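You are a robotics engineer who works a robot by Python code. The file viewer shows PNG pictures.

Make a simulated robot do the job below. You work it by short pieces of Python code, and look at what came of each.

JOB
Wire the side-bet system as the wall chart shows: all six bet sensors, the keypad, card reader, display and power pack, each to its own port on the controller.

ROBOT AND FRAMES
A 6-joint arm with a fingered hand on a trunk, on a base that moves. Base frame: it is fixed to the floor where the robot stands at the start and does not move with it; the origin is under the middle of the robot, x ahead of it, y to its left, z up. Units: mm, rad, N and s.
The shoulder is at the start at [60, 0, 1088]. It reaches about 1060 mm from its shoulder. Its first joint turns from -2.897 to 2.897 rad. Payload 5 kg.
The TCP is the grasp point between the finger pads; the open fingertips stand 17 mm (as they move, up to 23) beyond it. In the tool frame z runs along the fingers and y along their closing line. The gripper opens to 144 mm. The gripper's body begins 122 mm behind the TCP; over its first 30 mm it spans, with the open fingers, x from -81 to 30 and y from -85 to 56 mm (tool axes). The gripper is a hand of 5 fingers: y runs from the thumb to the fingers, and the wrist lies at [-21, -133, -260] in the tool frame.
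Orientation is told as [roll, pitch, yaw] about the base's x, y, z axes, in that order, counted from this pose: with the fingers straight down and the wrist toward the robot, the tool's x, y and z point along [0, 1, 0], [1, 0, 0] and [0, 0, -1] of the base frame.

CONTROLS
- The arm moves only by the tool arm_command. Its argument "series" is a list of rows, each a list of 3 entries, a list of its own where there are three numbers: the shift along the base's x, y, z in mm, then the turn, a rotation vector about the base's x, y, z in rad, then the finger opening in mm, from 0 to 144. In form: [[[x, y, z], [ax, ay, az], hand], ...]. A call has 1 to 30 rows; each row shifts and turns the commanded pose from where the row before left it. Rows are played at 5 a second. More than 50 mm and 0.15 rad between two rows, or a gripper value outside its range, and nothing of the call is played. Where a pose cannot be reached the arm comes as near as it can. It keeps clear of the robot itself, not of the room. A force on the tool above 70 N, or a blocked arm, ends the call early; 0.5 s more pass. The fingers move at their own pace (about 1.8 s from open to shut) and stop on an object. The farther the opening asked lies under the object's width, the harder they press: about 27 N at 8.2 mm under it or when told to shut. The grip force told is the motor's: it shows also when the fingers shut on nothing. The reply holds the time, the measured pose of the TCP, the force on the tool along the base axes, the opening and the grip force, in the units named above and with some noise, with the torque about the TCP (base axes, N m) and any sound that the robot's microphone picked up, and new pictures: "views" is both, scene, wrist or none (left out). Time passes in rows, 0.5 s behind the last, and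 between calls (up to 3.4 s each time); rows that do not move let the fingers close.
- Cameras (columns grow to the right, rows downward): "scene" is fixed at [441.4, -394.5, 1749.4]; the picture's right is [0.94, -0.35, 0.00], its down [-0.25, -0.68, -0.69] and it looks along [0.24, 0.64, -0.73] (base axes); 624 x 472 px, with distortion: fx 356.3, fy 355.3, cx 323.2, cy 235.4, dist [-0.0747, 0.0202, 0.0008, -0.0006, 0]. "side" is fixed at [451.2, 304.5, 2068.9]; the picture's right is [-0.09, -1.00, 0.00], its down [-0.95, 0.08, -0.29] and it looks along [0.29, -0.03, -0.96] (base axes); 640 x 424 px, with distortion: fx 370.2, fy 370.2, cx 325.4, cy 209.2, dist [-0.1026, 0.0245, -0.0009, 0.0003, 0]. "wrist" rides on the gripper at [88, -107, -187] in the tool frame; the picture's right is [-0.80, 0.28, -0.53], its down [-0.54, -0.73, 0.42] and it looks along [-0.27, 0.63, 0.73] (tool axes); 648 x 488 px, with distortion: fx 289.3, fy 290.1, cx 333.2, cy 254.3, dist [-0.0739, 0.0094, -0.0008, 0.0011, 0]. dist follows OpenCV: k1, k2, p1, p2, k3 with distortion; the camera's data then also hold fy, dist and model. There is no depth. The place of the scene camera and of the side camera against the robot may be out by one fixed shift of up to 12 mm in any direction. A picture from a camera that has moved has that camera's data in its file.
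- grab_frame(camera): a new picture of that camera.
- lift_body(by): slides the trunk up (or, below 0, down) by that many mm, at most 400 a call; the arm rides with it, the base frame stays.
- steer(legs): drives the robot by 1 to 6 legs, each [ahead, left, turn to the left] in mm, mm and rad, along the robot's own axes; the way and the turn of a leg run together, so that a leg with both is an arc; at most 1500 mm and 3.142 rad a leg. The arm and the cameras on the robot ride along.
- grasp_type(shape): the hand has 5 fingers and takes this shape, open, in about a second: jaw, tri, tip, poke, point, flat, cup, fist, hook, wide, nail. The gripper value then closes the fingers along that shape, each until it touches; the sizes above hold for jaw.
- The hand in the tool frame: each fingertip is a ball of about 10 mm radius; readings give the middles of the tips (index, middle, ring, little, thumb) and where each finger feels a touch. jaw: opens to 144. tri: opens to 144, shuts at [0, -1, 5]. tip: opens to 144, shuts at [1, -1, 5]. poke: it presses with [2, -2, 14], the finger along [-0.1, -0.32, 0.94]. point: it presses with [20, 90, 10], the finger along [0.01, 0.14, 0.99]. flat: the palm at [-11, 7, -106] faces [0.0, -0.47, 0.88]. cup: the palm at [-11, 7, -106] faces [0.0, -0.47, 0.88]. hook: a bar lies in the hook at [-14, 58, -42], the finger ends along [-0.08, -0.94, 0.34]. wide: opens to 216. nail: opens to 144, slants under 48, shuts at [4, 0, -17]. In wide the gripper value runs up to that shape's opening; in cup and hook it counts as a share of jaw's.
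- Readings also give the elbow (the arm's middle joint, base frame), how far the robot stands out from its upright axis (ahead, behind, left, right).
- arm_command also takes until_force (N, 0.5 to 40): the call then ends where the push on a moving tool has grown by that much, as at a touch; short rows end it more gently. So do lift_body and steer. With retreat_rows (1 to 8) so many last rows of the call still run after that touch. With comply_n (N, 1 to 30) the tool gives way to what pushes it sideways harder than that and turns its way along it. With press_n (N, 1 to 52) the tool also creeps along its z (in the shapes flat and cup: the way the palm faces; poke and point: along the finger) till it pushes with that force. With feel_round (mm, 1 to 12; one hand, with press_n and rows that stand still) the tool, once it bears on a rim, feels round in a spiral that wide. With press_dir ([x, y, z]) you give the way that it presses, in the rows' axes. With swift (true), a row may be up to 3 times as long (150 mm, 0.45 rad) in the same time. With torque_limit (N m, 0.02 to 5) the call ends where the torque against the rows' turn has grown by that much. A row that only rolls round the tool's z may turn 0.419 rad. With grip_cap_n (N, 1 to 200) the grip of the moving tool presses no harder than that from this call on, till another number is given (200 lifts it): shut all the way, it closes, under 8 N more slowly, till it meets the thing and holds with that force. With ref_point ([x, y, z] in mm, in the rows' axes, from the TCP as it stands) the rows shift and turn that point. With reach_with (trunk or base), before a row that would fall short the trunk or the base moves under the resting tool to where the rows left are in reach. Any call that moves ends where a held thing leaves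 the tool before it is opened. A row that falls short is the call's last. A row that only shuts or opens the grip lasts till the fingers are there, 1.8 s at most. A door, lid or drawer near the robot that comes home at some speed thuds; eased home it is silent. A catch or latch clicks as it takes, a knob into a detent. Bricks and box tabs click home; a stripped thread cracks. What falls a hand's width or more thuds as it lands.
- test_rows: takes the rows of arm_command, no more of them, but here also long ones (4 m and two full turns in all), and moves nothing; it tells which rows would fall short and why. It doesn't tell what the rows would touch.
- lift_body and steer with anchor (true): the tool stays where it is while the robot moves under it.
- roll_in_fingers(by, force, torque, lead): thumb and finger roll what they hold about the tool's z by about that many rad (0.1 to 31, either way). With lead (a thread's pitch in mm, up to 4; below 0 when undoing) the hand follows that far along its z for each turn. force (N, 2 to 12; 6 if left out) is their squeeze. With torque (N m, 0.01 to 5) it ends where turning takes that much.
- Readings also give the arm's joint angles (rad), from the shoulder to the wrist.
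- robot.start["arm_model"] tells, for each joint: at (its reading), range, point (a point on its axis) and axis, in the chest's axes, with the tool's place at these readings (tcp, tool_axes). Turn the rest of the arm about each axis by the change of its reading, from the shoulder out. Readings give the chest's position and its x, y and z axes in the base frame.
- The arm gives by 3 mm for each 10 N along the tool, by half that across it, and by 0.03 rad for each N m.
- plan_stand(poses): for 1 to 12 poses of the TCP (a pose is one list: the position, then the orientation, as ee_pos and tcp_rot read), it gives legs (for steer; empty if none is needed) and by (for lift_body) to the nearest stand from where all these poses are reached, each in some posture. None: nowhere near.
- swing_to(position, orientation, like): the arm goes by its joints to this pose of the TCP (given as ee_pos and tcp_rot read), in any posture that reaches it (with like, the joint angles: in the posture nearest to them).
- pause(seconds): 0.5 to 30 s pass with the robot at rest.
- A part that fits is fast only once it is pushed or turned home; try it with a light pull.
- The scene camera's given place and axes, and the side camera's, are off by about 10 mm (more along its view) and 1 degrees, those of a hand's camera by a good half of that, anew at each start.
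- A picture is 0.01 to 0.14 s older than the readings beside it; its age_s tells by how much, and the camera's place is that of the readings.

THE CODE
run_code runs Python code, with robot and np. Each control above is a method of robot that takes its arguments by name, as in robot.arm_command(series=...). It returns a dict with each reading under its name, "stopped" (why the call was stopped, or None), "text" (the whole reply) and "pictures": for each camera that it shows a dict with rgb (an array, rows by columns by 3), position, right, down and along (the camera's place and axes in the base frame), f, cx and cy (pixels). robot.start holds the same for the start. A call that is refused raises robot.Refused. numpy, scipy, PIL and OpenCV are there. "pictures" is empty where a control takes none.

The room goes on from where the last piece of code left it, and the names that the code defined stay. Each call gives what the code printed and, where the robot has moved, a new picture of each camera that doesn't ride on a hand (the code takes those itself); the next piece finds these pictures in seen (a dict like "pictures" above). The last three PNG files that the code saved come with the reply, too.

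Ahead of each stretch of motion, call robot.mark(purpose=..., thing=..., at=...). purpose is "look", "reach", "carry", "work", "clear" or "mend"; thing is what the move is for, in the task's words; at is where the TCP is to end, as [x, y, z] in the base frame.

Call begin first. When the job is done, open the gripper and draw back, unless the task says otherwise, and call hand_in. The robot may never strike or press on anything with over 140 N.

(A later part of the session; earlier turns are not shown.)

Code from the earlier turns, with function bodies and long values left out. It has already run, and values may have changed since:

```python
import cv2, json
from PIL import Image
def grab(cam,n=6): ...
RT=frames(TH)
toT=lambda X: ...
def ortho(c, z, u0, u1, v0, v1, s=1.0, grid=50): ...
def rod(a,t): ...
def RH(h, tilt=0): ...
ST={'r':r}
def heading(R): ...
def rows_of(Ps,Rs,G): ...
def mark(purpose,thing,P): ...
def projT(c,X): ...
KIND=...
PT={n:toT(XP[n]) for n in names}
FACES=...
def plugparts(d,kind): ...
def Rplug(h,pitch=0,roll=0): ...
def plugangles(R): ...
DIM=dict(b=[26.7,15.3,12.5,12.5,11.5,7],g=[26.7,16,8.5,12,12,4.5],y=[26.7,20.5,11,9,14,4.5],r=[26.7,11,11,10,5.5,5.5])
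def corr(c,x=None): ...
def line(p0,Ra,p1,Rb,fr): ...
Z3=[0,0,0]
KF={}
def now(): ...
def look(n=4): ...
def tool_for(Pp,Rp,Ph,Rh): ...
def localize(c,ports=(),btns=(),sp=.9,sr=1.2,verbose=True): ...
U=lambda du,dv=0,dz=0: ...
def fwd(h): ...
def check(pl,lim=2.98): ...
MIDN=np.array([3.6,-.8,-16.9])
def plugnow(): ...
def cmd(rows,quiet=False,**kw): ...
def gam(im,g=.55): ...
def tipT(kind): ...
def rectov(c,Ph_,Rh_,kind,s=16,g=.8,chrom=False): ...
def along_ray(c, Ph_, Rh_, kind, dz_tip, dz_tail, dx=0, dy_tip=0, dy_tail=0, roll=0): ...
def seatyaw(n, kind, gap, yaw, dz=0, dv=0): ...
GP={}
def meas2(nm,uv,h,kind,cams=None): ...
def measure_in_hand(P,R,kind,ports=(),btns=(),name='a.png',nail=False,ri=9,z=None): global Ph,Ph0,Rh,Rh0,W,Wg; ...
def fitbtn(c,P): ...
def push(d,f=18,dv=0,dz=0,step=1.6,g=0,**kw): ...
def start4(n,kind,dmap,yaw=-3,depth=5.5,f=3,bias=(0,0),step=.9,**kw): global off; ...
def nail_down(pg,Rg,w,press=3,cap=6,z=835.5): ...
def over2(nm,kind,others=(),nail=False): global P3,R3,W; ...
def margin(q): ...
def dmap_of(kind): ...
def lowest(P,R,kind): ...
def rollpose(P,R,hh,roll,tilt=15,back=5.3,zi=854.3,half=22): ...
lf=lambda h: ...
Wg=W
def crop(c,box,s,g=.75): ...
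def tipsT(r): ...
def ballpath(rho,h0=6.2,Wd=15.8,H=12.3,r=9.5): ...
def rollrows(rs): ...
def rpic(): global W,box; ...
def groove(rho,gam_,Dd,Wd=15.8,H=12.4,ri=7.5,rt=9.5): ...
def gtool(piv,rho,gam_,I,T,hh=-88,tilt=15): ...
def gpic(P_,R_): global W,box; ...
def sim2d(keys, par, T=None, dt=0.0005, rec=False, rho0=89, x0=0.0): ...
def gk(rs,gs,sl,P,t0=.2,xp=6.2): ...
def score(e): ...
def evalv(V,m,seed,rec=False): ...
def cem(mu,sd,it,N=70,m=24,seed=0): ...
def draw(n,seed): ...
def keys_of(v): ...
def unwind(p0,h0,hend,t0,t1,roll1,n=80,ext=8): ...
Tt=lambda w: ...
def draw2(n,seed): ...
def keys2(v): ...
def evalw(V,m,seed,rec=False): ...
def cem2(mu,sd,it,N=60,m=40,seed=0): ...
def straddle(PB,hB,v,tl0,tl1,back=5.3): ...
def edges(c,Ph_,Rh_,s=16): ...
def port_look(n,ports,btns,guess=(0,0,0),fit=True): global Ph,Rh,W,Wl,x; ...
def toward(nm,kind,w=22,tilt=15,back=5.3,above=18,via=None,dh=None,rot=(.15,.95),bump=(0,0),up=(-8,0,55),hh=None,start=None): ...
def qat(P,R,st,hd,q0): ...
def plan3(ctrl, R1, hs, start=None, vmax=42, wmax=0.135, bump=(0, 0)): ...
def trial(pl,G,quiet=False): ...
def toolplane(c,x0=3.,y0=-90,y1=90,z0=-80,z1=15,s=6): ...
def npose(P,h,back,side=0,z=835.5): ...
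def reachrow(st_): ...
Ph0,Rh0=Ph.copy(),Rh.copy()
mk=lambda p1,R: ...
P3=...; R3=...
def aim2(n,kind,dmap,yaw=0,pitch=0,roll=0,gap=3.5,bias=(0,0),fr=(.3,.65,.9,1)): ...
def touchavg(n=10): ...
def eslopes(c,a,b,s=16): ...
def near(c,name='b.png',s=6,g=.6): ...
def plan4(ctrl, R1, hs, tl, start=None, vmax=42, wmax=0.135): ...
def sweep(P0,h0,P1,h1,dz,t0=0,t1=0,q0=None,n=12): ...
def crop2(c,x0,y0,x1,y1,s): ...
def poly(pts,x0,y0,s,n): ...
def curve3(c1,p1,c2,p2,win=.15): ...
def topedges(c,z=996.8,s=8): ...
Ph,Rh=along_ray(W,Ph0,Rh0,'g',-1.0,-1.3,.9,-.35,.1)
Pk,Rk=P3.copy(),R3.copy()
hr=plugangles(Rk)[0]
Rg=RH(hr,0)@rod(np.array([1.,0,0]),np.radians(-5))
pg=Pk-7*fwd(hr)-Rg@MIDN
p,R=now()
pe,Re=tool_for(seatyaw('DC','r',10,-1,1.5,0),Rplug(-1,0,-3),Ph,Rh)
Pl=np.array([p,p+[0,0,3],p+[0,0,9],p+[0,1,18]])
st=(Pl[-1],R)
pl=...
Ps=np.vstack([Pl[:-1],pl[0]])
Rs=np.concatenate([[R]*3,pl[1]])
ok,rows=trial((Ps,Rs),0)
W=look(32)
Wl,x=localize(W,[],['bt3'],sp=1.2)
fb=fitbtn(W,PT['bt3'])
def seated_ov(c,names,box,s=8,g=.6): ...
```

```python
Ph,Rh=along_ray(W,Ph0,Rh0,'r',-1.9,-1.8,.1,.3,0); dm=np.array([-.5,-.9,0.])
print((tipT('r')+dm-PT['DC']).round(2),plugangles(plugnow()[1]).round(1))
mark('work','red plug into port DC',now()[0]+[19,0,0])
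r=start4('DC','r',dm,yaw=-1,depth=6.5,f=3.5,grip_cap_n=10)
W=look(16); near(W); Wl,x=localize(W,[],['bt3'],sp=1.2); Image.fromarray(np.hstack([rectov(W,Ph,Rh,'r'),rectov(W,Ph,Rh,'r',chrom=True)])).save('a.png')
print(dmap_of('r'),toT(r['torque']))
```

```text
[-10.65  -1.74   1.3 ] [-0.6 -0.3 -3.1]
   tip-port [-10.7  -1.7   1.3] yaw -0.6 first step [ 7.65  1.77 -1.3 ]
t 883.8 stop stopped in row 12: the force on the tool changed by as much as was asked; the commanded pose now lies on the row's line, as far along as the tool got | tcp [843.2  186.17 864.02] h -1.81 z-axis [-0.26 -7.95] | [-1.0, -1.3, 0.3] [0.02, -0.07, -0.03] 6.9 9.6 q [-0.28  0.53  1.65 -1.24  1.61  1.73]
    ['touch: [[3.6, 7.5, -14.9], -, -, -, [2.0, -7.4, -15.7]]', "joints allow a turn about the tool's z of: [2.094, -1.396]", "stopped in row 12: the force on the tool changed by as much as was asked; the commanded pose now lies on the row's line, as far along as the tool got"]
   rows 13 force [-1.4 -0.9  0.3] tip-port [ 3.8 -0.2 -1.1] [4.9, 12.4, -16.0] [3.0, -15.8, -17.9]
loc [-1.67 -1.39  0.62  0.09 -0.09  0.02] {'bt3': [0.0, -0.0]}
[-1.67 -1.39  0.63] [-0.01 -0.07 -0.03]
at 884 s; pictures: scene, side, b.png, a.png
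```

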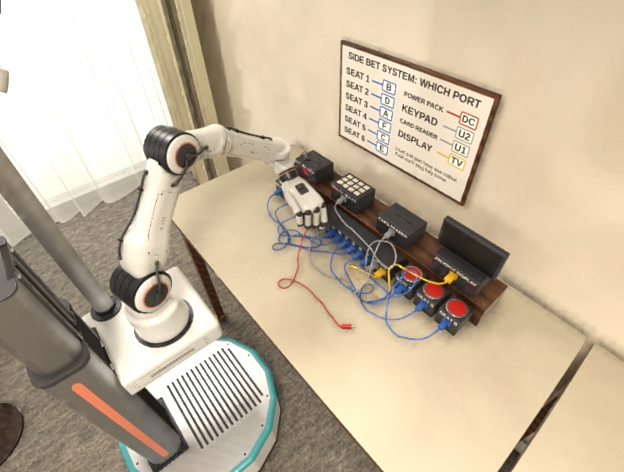

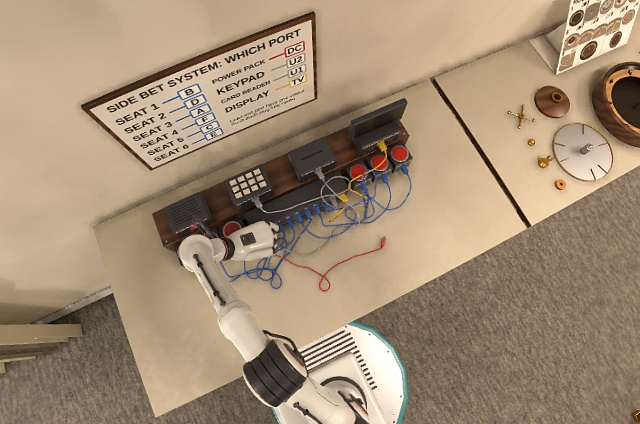

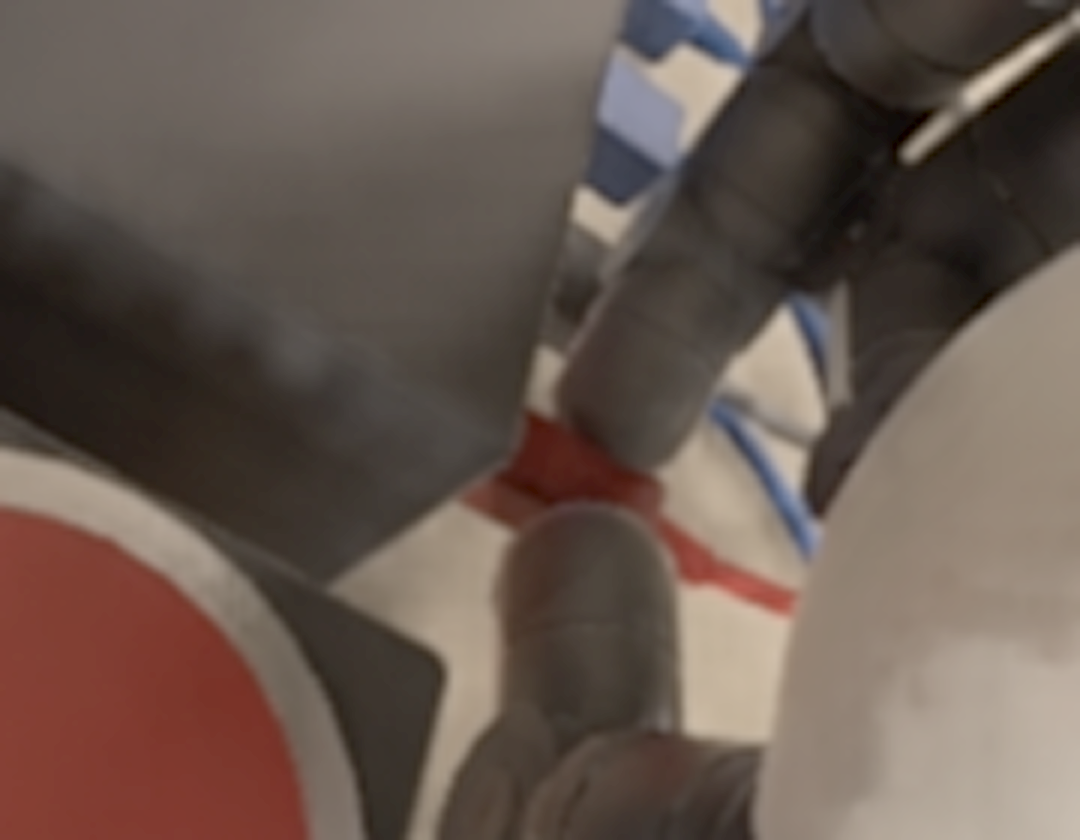

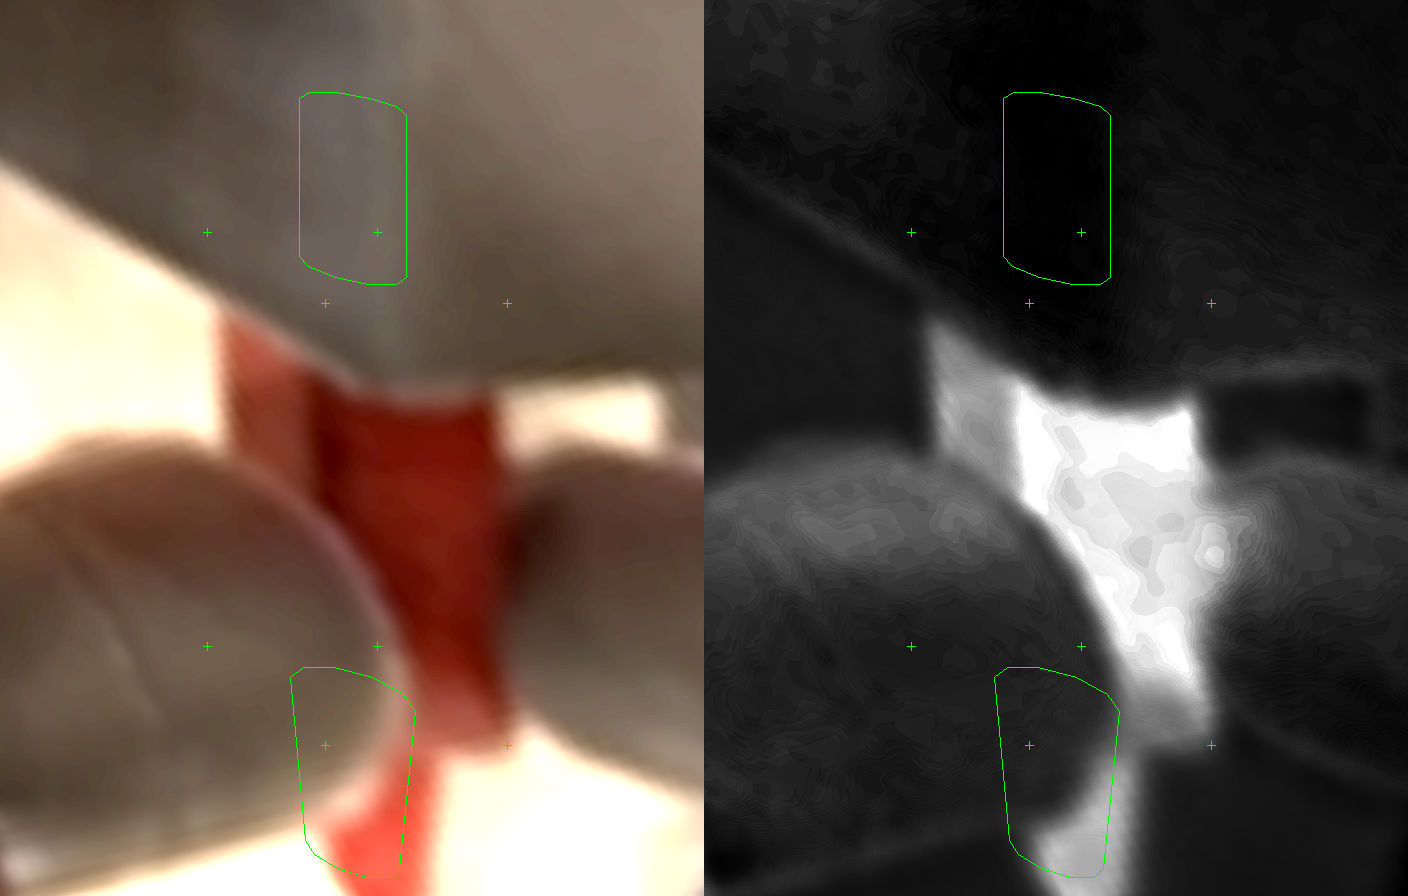

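```python
dm=dmap_of('r'); Pn,Rn=plugnow(); p,R=now(); ax=Rn[:,0]
Ps=[p];Rs=[R]
for f,du in ((.35,-.3),(.75,-.3),(1,.3)):
    Q=rod(ax,np.radians(-6*f)); Ps.append(Pn+Q@(p-Pn)+[du,.3*f,.3*f]); Rs.append(Q@R)
rows=rows_of(np.array(Ps),np.array(Rs),[0]*4)+[[U(.9),Z3,0]]*6
print(robot.test_rows(series=rows)['text'][:60])
r=cmd(rows,until_force=5)
W=look(16); near(W); Wl,x=localize(W,[],['bt3'],sp=1.2); Image.fromarray(np.hstack([rectov(W,Ph,Rh,'r'),rectov(W,Ph,Rh,'r',chrom=True)])).save('a.png')
print('tip-port',(tipT('r')+dmap_of('r')-PT['DC']).round(1),toT(r['wrist_force']).round(1),toT(r['torque']).round(2),r['fingertips'][0],r['fingertips'][4])
```

```text
every row is in reach
fingertips at the last pose, as now be
t 886.0 stop stopped in row 9: the force on the tool changed by as much as was asked; the commanded pose now lies on the row's line, as far along as the tool got | tcp [845.29 185.16 865.19] h -1.79 z-axis [ -0.36 -13.87] | [-3.2, -3.0, -0.4] [0.03, -0.03, -0.01] 6.9 10.2 q [-0.32  0.57  1.62 -1.35  1.7   1.75]
    ['touch: [[4.2, 4.9, -15.5], -, -, -, [2.1, -6.7, -16.6]]', "joints allow a turn about the tool's z of: [2.094, -1.571]", "stopped in row 9: the force on the tool changed by as much as was asked; the commanded pose now lies on the row's line, as far along as the tool got"]
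loc [-1.58 -0.73  0.71  0.08 -0.09  0.04] {'bt3': [0.0, -0.0]}
tip-port [4.4 0.3 0.8] [-4.1 -1.7 -0.4] [ 0.02 -0.04 -0.01] [5.3, 12.6, -16.2] [3.0, -15.8, -17.9]
at 886 s; pictures: scene, side, b.png, a.png
```

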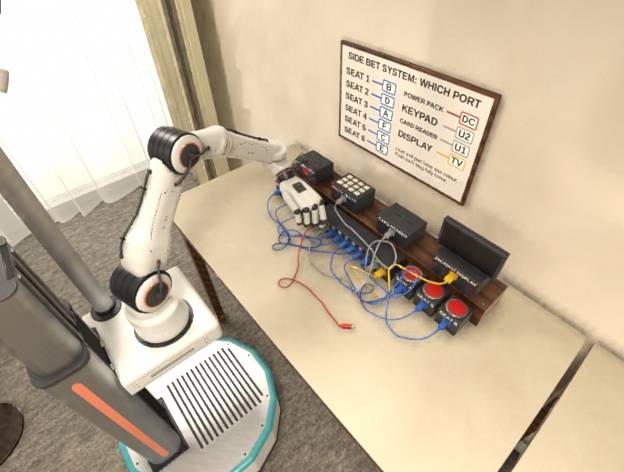

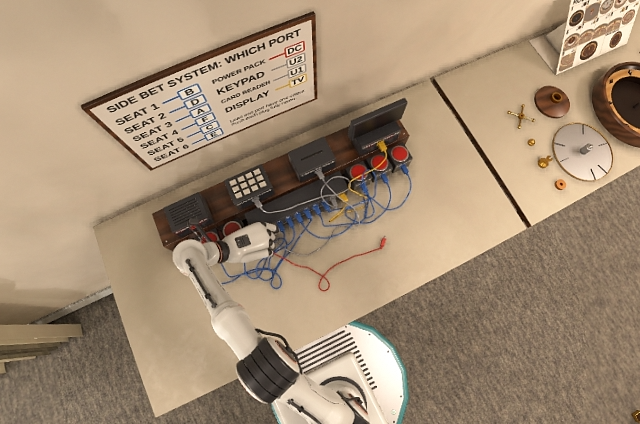

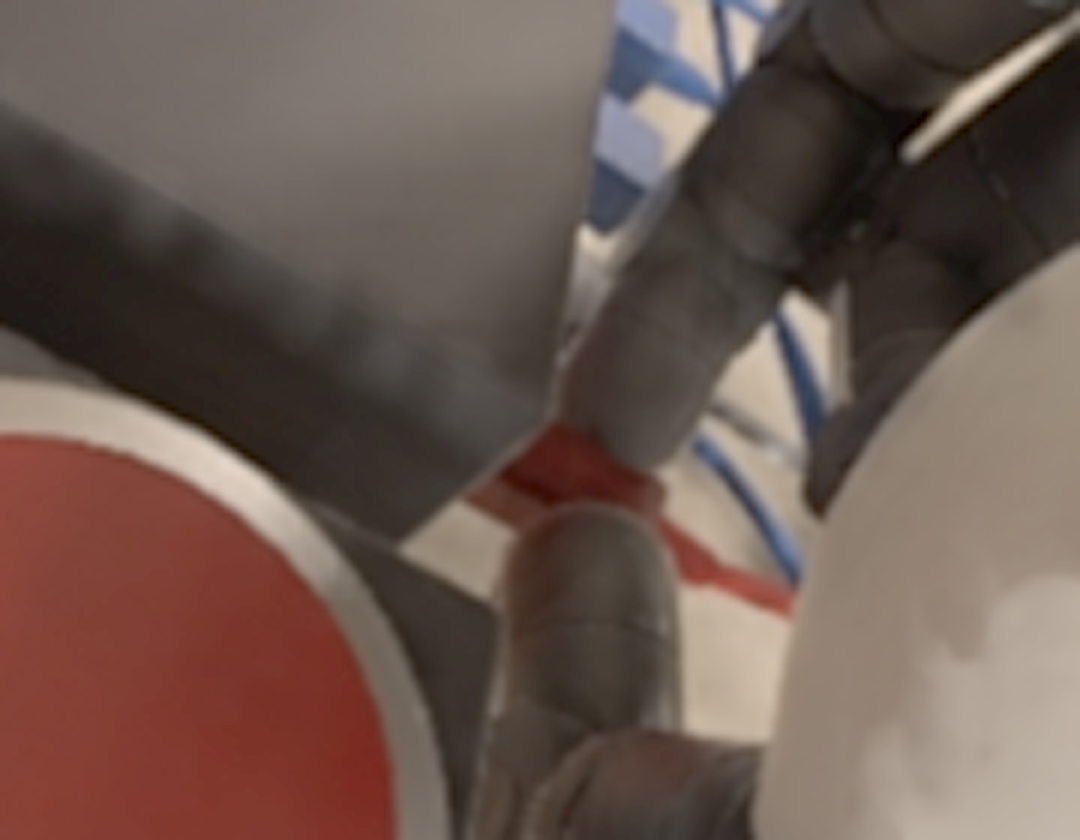

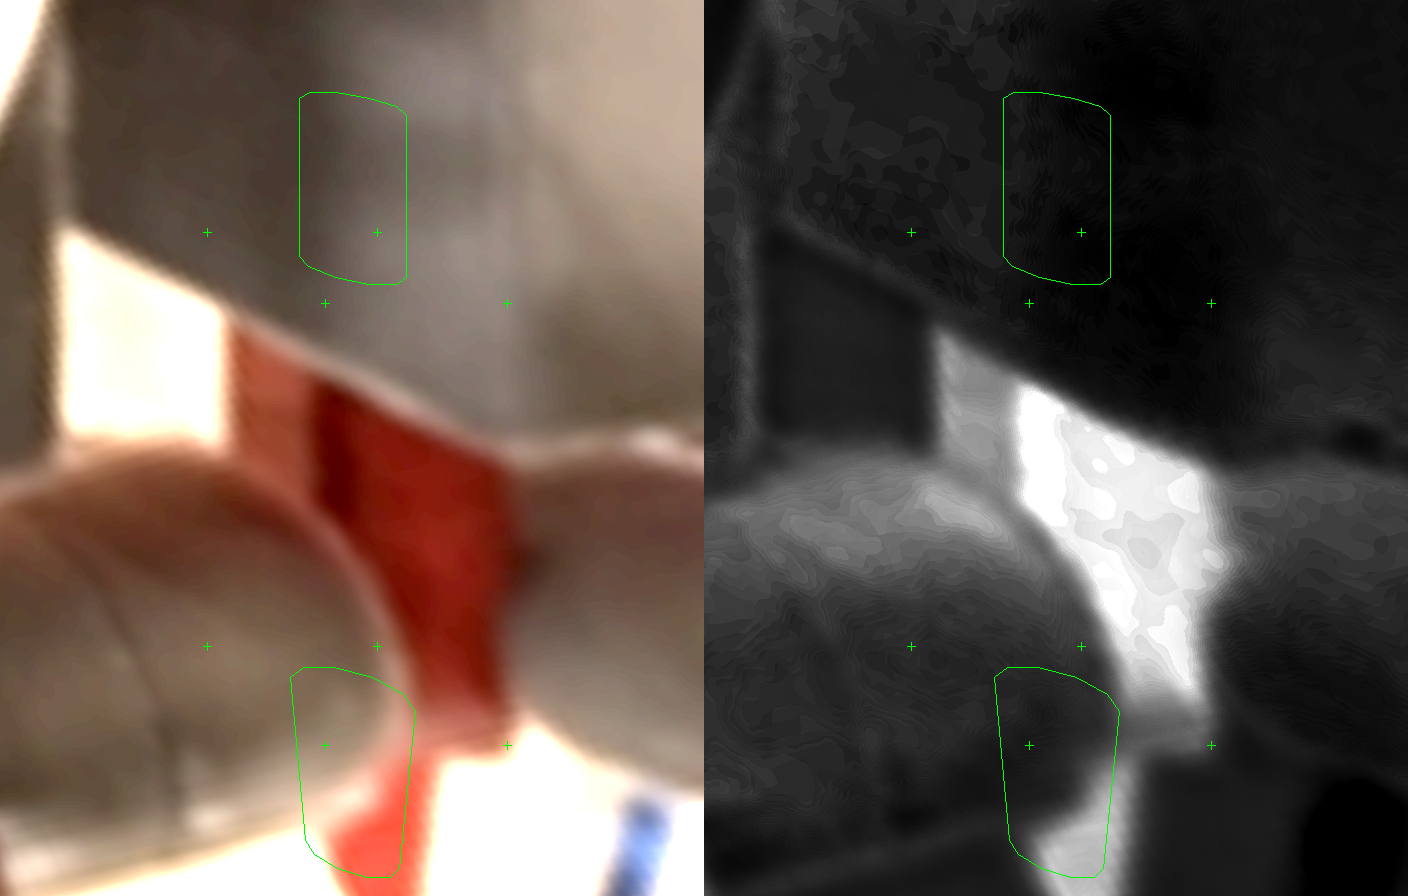

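```python
r=push(7.5,f=13,dv=-.5,dz=-.2,step=1.3,grip_cap_n=19)
W=look(10); near(W); print(toT(r['torque']).round(2))
```

```text
t 887.7 stop None | tcp [851.64 184.77 864.87] h -1.80 z-axis [ -0.35 -13.88] | [-7.9, -4.0, 1.6] [0.06, -0.09, 0.0] 5.5 18.8 q [-0.31  0.59  1.6  -1.35  1.7   1.74]
    ['touch: [[2.8, 5.5, -14.0], -, -, -, [0.0, -6.1, -13.9]]', "joints allow a turn about the tool's z of: [2.094, -1.571]"]
   force [-8.8 -0.9  1.6] [4.7, 12.7, -15.3] [2.4, -14.4, -18.8] 
[ 0.02 -0.11  0.  ]
at 888 s; pictures: scene, side, b.png
```

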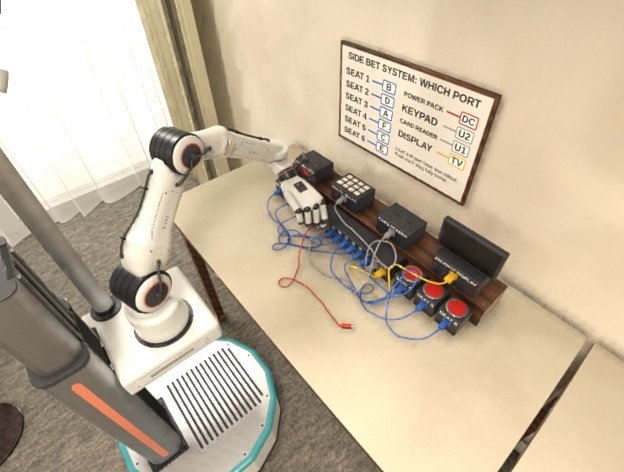

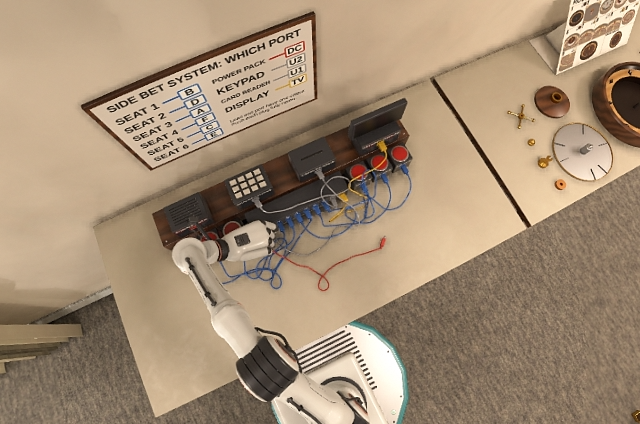

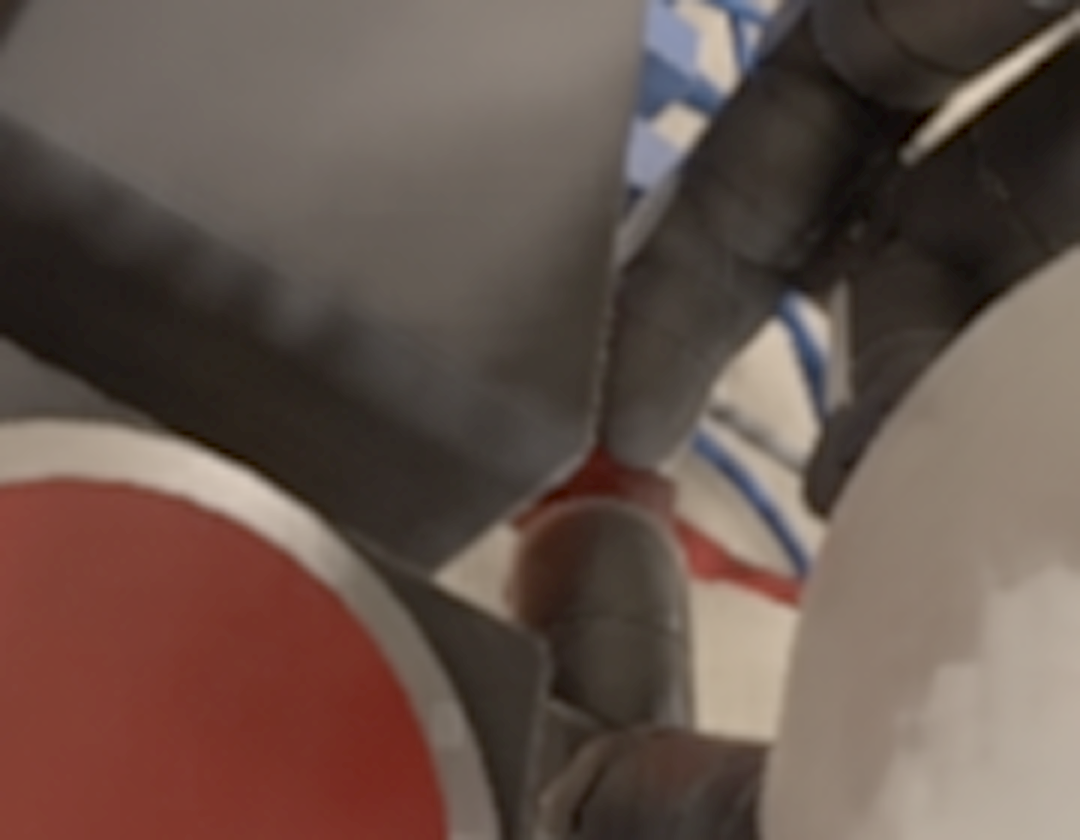

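```python
r=push(3,f=8,dv=-.2,dz=0,step=1.0)
W=look(10); Wl,x=localize(W,[],['bt3'],sp=1.2); print('tip-port',(tipT('r')+dmap_of('r')-PT['DC']).round(1),toT(r['torque']).round(2))
Image.fromarray(np.hstack([rectov(W,Ph,Rh,'r'),rectov(W,Ph,Rh,'r',chrom=True)])).save('a.png')
```

```text
t 888.6 stop None | tcp [853.98 184.51 864.96] h -1.81 z-axis [ -0.35 -13.88] | [-10.1, -4.2, 1.7] [0.03, -0.15, 0.01] 5.5 18.9 q [-0.31  0.59  1.59 -1.35  1.7   1.74]
    ['touch: [[3.1, 6.4, -13.7], -, -, -, [0.0, -5.6, -14.2]]', "joints allow a turn about the tool's z of: [2.094, -1.571]", 'heard: snap']
   force [-10.9  -0.3   1.7] [4.7, 12.7, -15.3] [2.4, -14.4, -18.8] SNAP
loc [-1.35 -1.    0.92  0.1  -0.09  0.03] {'bt3': [0.0, -0.0]}
tip-port [11.4 -0.6  1.2] [-0.03 -0.15  0.01]
at 889 s; pictures: scene, side, a.png
```

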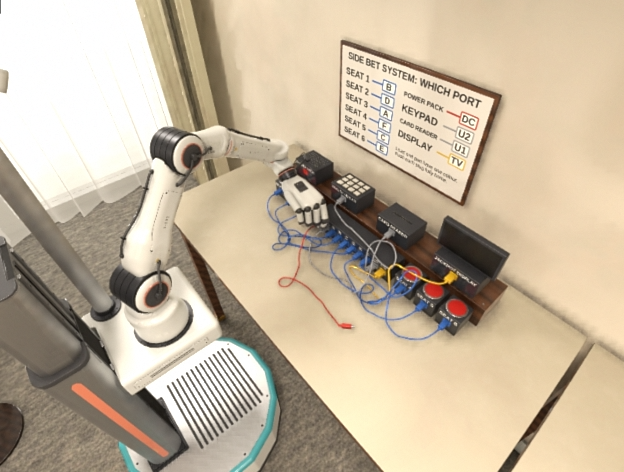

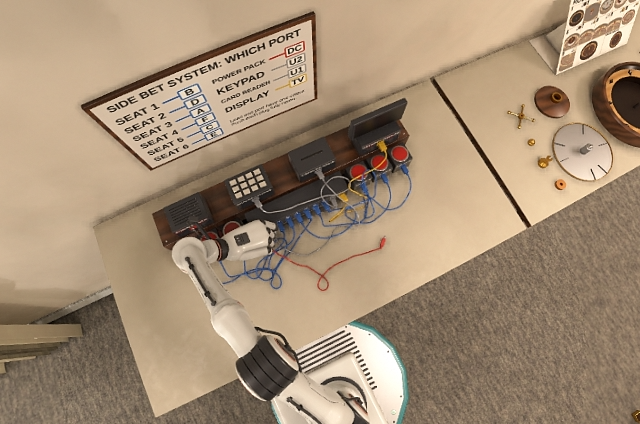

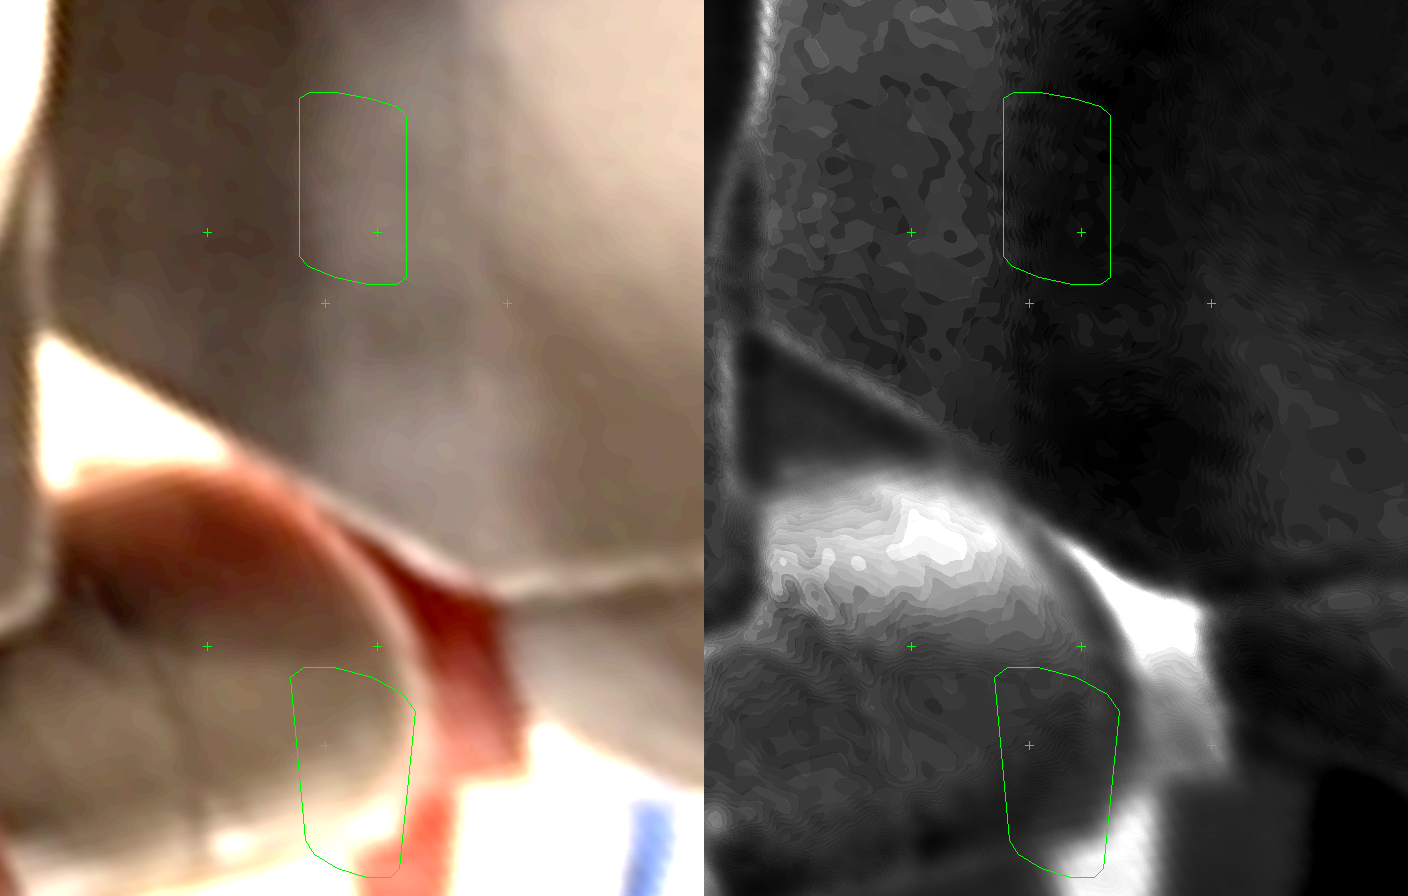

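```python
S=corr(grab('scene',32)); D=corr(grab('side',32))
Image.fromarray(np.hstack([gam(ortho(S,849,480,900,-260,330,1.35),.9),gam(ortho(D,849,480,900,-260,330,1.35),.9)])).save('a.png')
Image.fromarray(np.hstack([gam(ortho(S,849.5,600,720,-220,-100,6,10),.9),gam(ortho(D,849.5,600,720,-220,-100,6,10),.9)])).save('b.png')
```

```text
at 889 s; pictures: a.png, b.png
```

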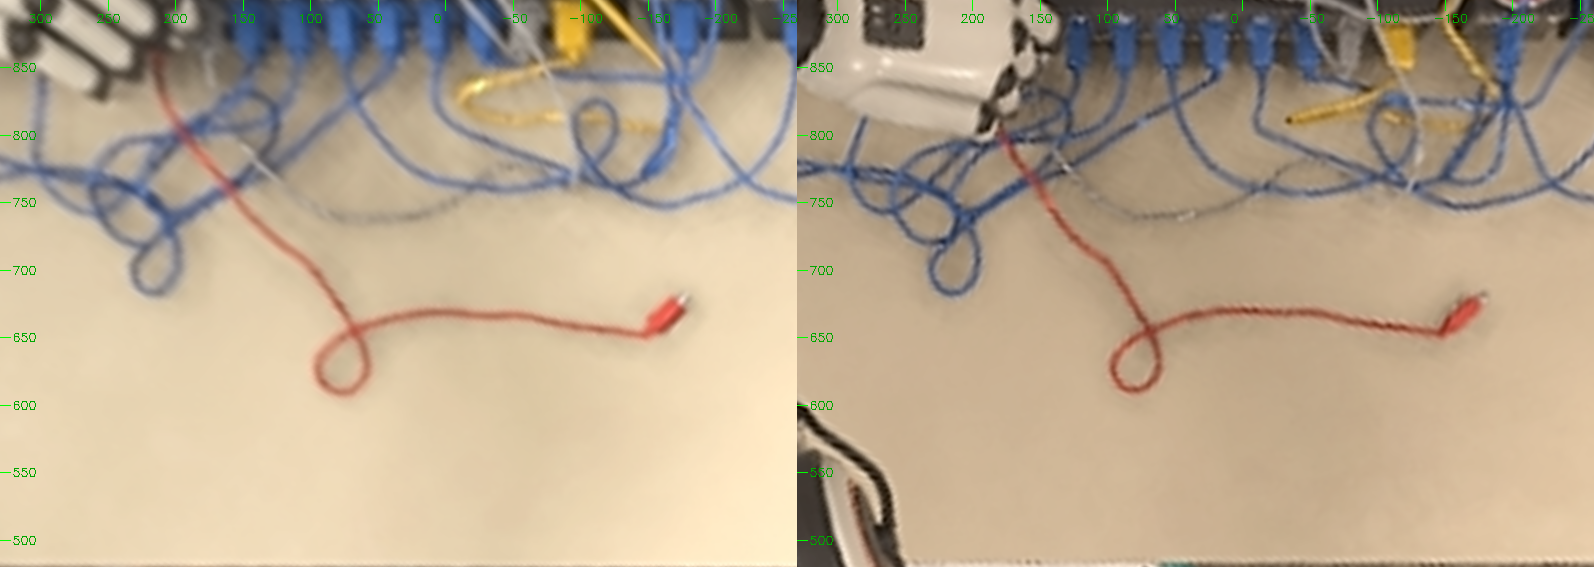

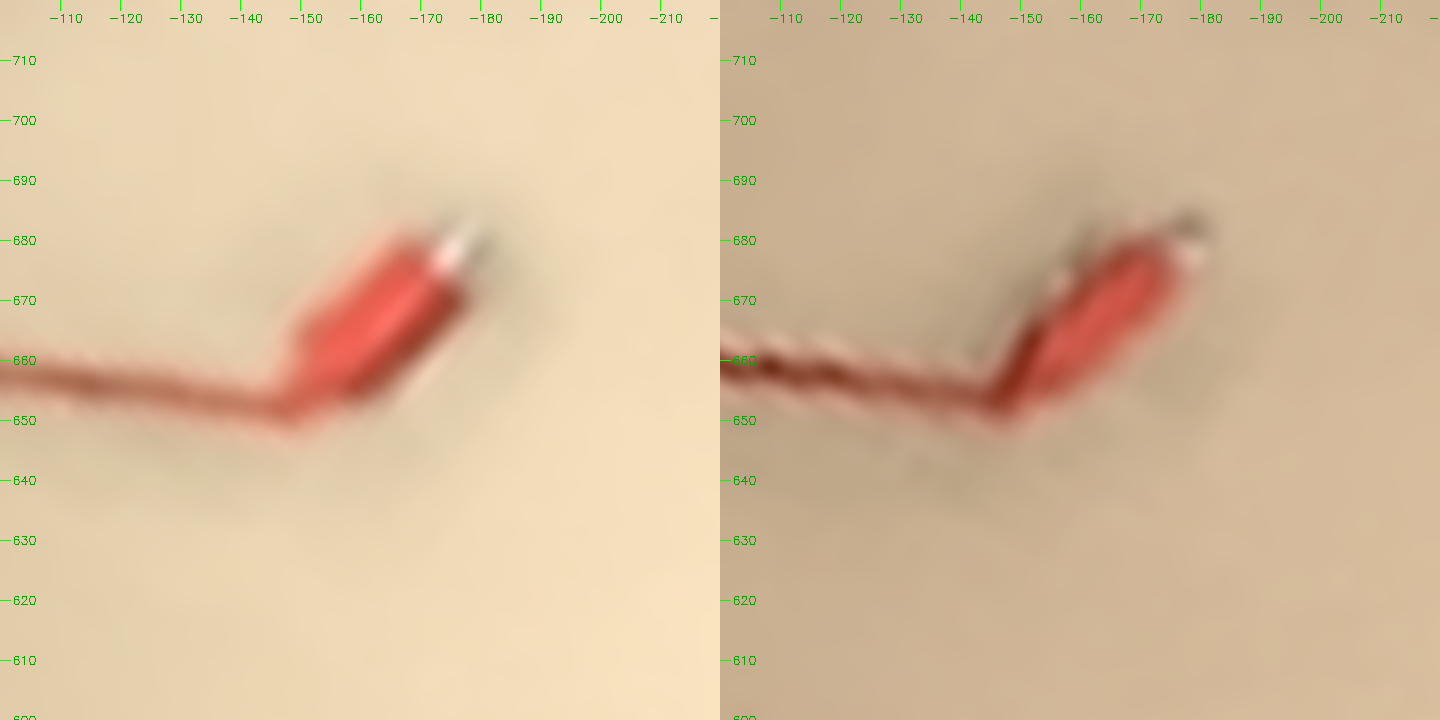

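```python
im=meas2('r2',(667,-164),-46,'r'); Image.fromarray(im).save('b.png')
hr=plugangles(GP['r2'][1])[0]; Rg=RH(hr,0)@rod(np.array([1.,0,0]),np.radians(-5)); pg=np.r_[(GP['r2'][0]+2*fwd(hr)-6*fwd(hr)-Rg@MIDN)[:2],836.3]
p,R=now(); p1=p+[-4.5,0,0]
Pl=np.array([p,p+[-2.8,0,0],p1,p1+[-1,.3,1.5],p1+[-3,.5,7],p1+[-8,0,18]]); st=(Pl[-1],R)
pl=plan3([st[0]+[-25,-10,50],[720,-60,950],pg+[0,0,90],pg+[0,0,50],pg+[0,0,18]],Rg,[(0,heading(R)),(.1,-3),(.7,hr+4),(1,hr)],start=st); check(pl)
Ps=np.vstack([Pl[:-1],pl[0]]); Rs=np.concatenate([[R]*5,pl[1]]); print(Ps[5:].round(0).astype(int).tolist())
G=[0,0,15,15,15,15,15]+[22]*(len(Ps)-7)
ok,rows=trial((Ps,Rs),G)
if ok:
    mark('clear','seated plug in port DC',p1); r=cmd(rows[:2],grip_cap_n=200)
    if r['gripper_width']<12 or r['grip_force']>1.5: r=cmd([[Z3,Z3,15]])
    if r['grip_force']<1.5:
        mark('reach','power pack lead, second red plug',pg); r=cmd(rows[2:])
        over2('r2','r',nail=True); print(r['fingertips'])
```

```text
r2 [ 666.  -162.3  849.8] [-48.1  -0.    0. ] 0.9
rows 13 maxerr 0.0 max dq 0.09 qmax [ 0.45  0.59  1.83 -1.16  1.73  1.82] qmin [-0.31  0.3   1.59 -1.36  1.57  1.68] end [ 0.45  0.45  1.77 -1.16  1.57  1.82]
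[[841, 185, 883], [834, 177, 894], [819, 154, 907], [801, 121, 917], [784, 87, 923], [767, 53, 927], [750, 19, 929], [733, -16, 929], [716, -50, 927], [699, -84, 922], [682, -117, 912], [666, -147, 893], [660, -158, 868], [659, -158, 854]]
   test: every row is in reach
t 890.1 stop None | tcp [849.26 184.62 864.68] h -1.80 z-axis [ -0.34 -13.89] | [0.3, 1.2, 1.4] [-0.04, -0.03, 0.02] 14.6 0.1 q [-0.32  0.58  1.61 -1.35  1.7   1.74]
    ['touch: [[3.5, 23.1, -7.5], -, -, -, -]', "joints allow a turn about the tool's z of: [2.094, -1.571]"]
t 894.3 stop None | tcp [ 659.09 -157.62  854.33] h -48.14 z-axis [-3.69 -3.33] | [0.2, 0.2, 0.4] [-0.07, 0.0, -0.01] 22.4 0.0 q [ 0.45  0.45  1.78 -1.16  1.57  1.82]
    ["joints allow a turn about the tool's z of: [2.094, -1.396]"]
over [ 668.68 -162.85  849.46] [-49.3  -0.    0. ] 0.78
[[4.7, 21.1, -16.6], [-11.7, -5.2, -66.7], [-34.1, -10.0, -78.8], [-52.5, -11.5, -87.8], [2.7, -22.3, -18.1]]
at 894 s; pictures: scene, side, b.png, c.png, a.png
```

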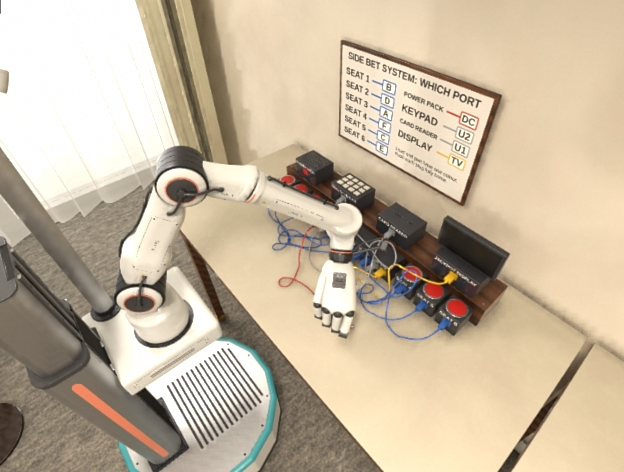

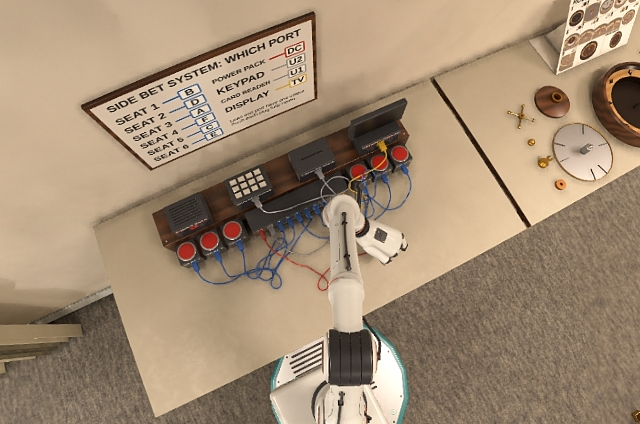

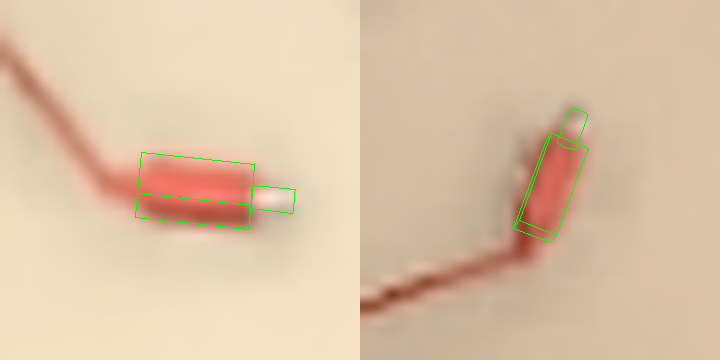

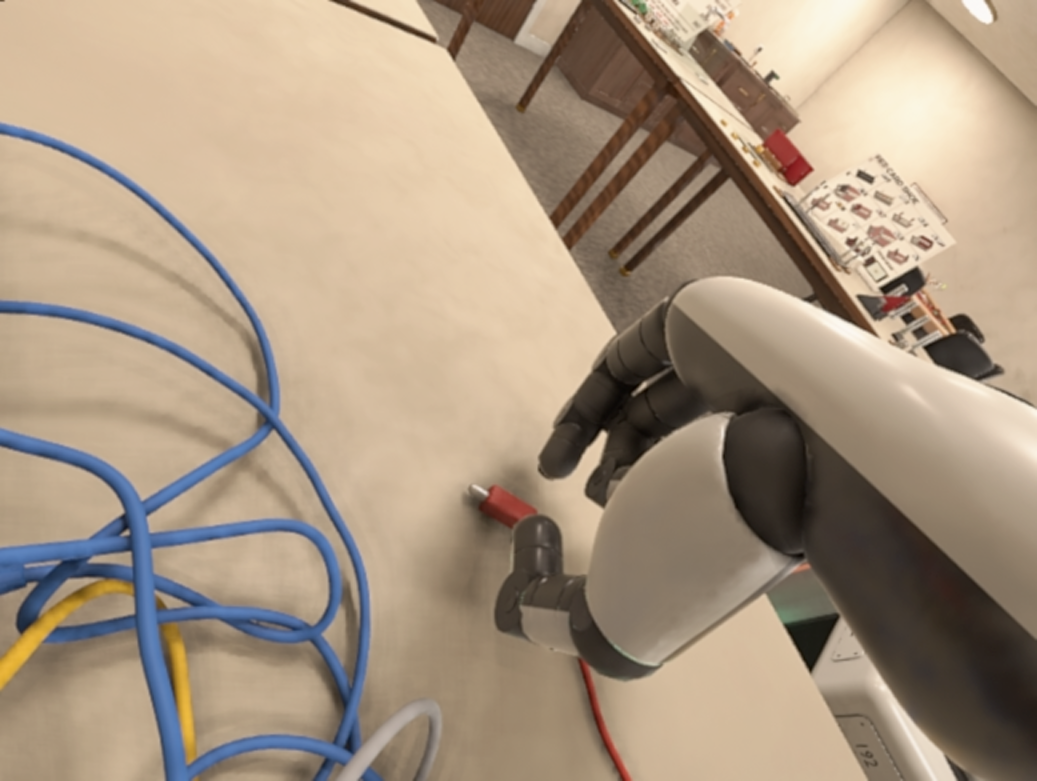

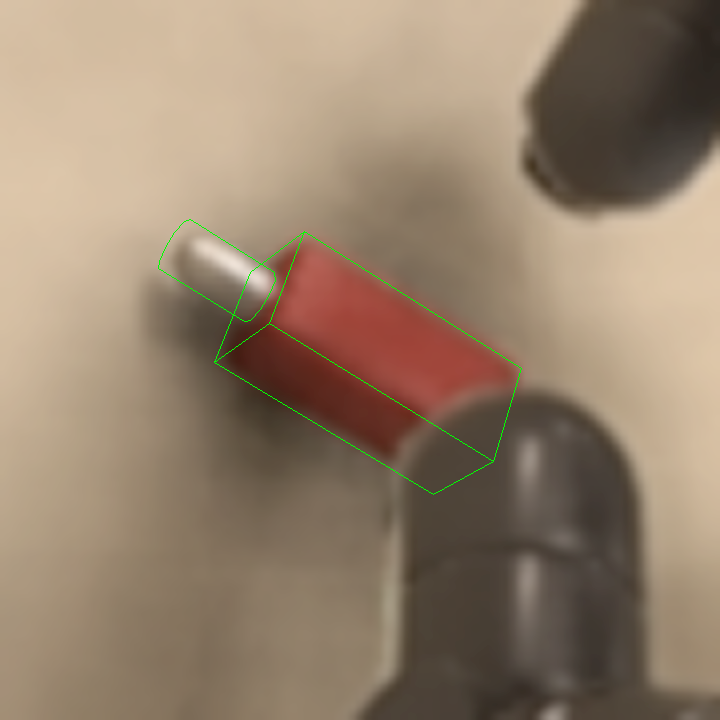

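```python
Ph_dc0,Rh_dc0,Wg_dc=Ph0.copy(),Rh0.copy(),Wg; Ph_dc,Rh_dc=Ph.copy(),Rh.copy()
Pk,Rk=P3.copy(),R3.copy(); hr=plugangles(Rk)[0]; Rg=RH(hr,0)@rod(np.array([1.,0,0]),np.radians(-5))
pg=Pk-6.5*fwd(hr)-Rg@(MIDN+[0,-.5,0]); pg[2]=836.3; print(pg)
p,R=now(); Ps,Rs,_=line(p,R,pg,Rg,[.22,.55,.85,1]); ok,rows=trial((Ps,Rs),22)
if ok:
    r=nail_down(pg,Rg,22,z=836.3)
    if r: measure_in_hand(Pk,Rk,'r',nail=True); near(W); print('first red:',Ph_dc0,'->',Ph_dc)
```

```text
[ 659.99 -157.    836.3 ]
   test: every row is in reach
t 895.5 stop None | tcp [ 660.3  -157.04  836.39] h -49.29 z-axis [-3.77 -3.22] | [0.3, -0.5, 0.2] [0.0, 0.0, 0.01] 22.4 0.0 q [ 0.45  0.48  1.77 -1.14  1.55  1.86]
    ["joints allow a turn about the tool's z of: [2.094, -1.571]"]
t 898.2 stop None | tcp [ 660.23 -157.    833.56] h -49.23 z-axis [-3.74 -3.19] | [-0.1, 0.6, 2.8] [0.0, 0.0, 0.01] 8.1 5.6 q [ 0.45  0.49  1.77 -1.14  1.54  1.86]
    ['mean force: [0.18, 0.64, 1.72]', 'touch: [[5.2, 5.6, -17.8], -, -, -, [3.4, -9.6, -14.7]]', "joints allow a turn about the tool's z of: [2.094, -1.571]"]
[4.8, 12.7, -15.9] [3.0, -15.2, -18.9] [0.1 0.6 2.8] true [ 660.17 -156.82  834.08] read [ 660.09 -157.61  833.9 ]
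plug [ 670.64 -162.28  849.46] [-48.78  -0.     0.  ] 1.02 Ph [ 10.96  -3.03 -15.71] yaw in hand 0.4
first red: [ 10.35  -2.42 -15.86] -> [  9.61  -1.39 -13.92]
at 898 s; pictures: scene, side, a.png, b.png
```

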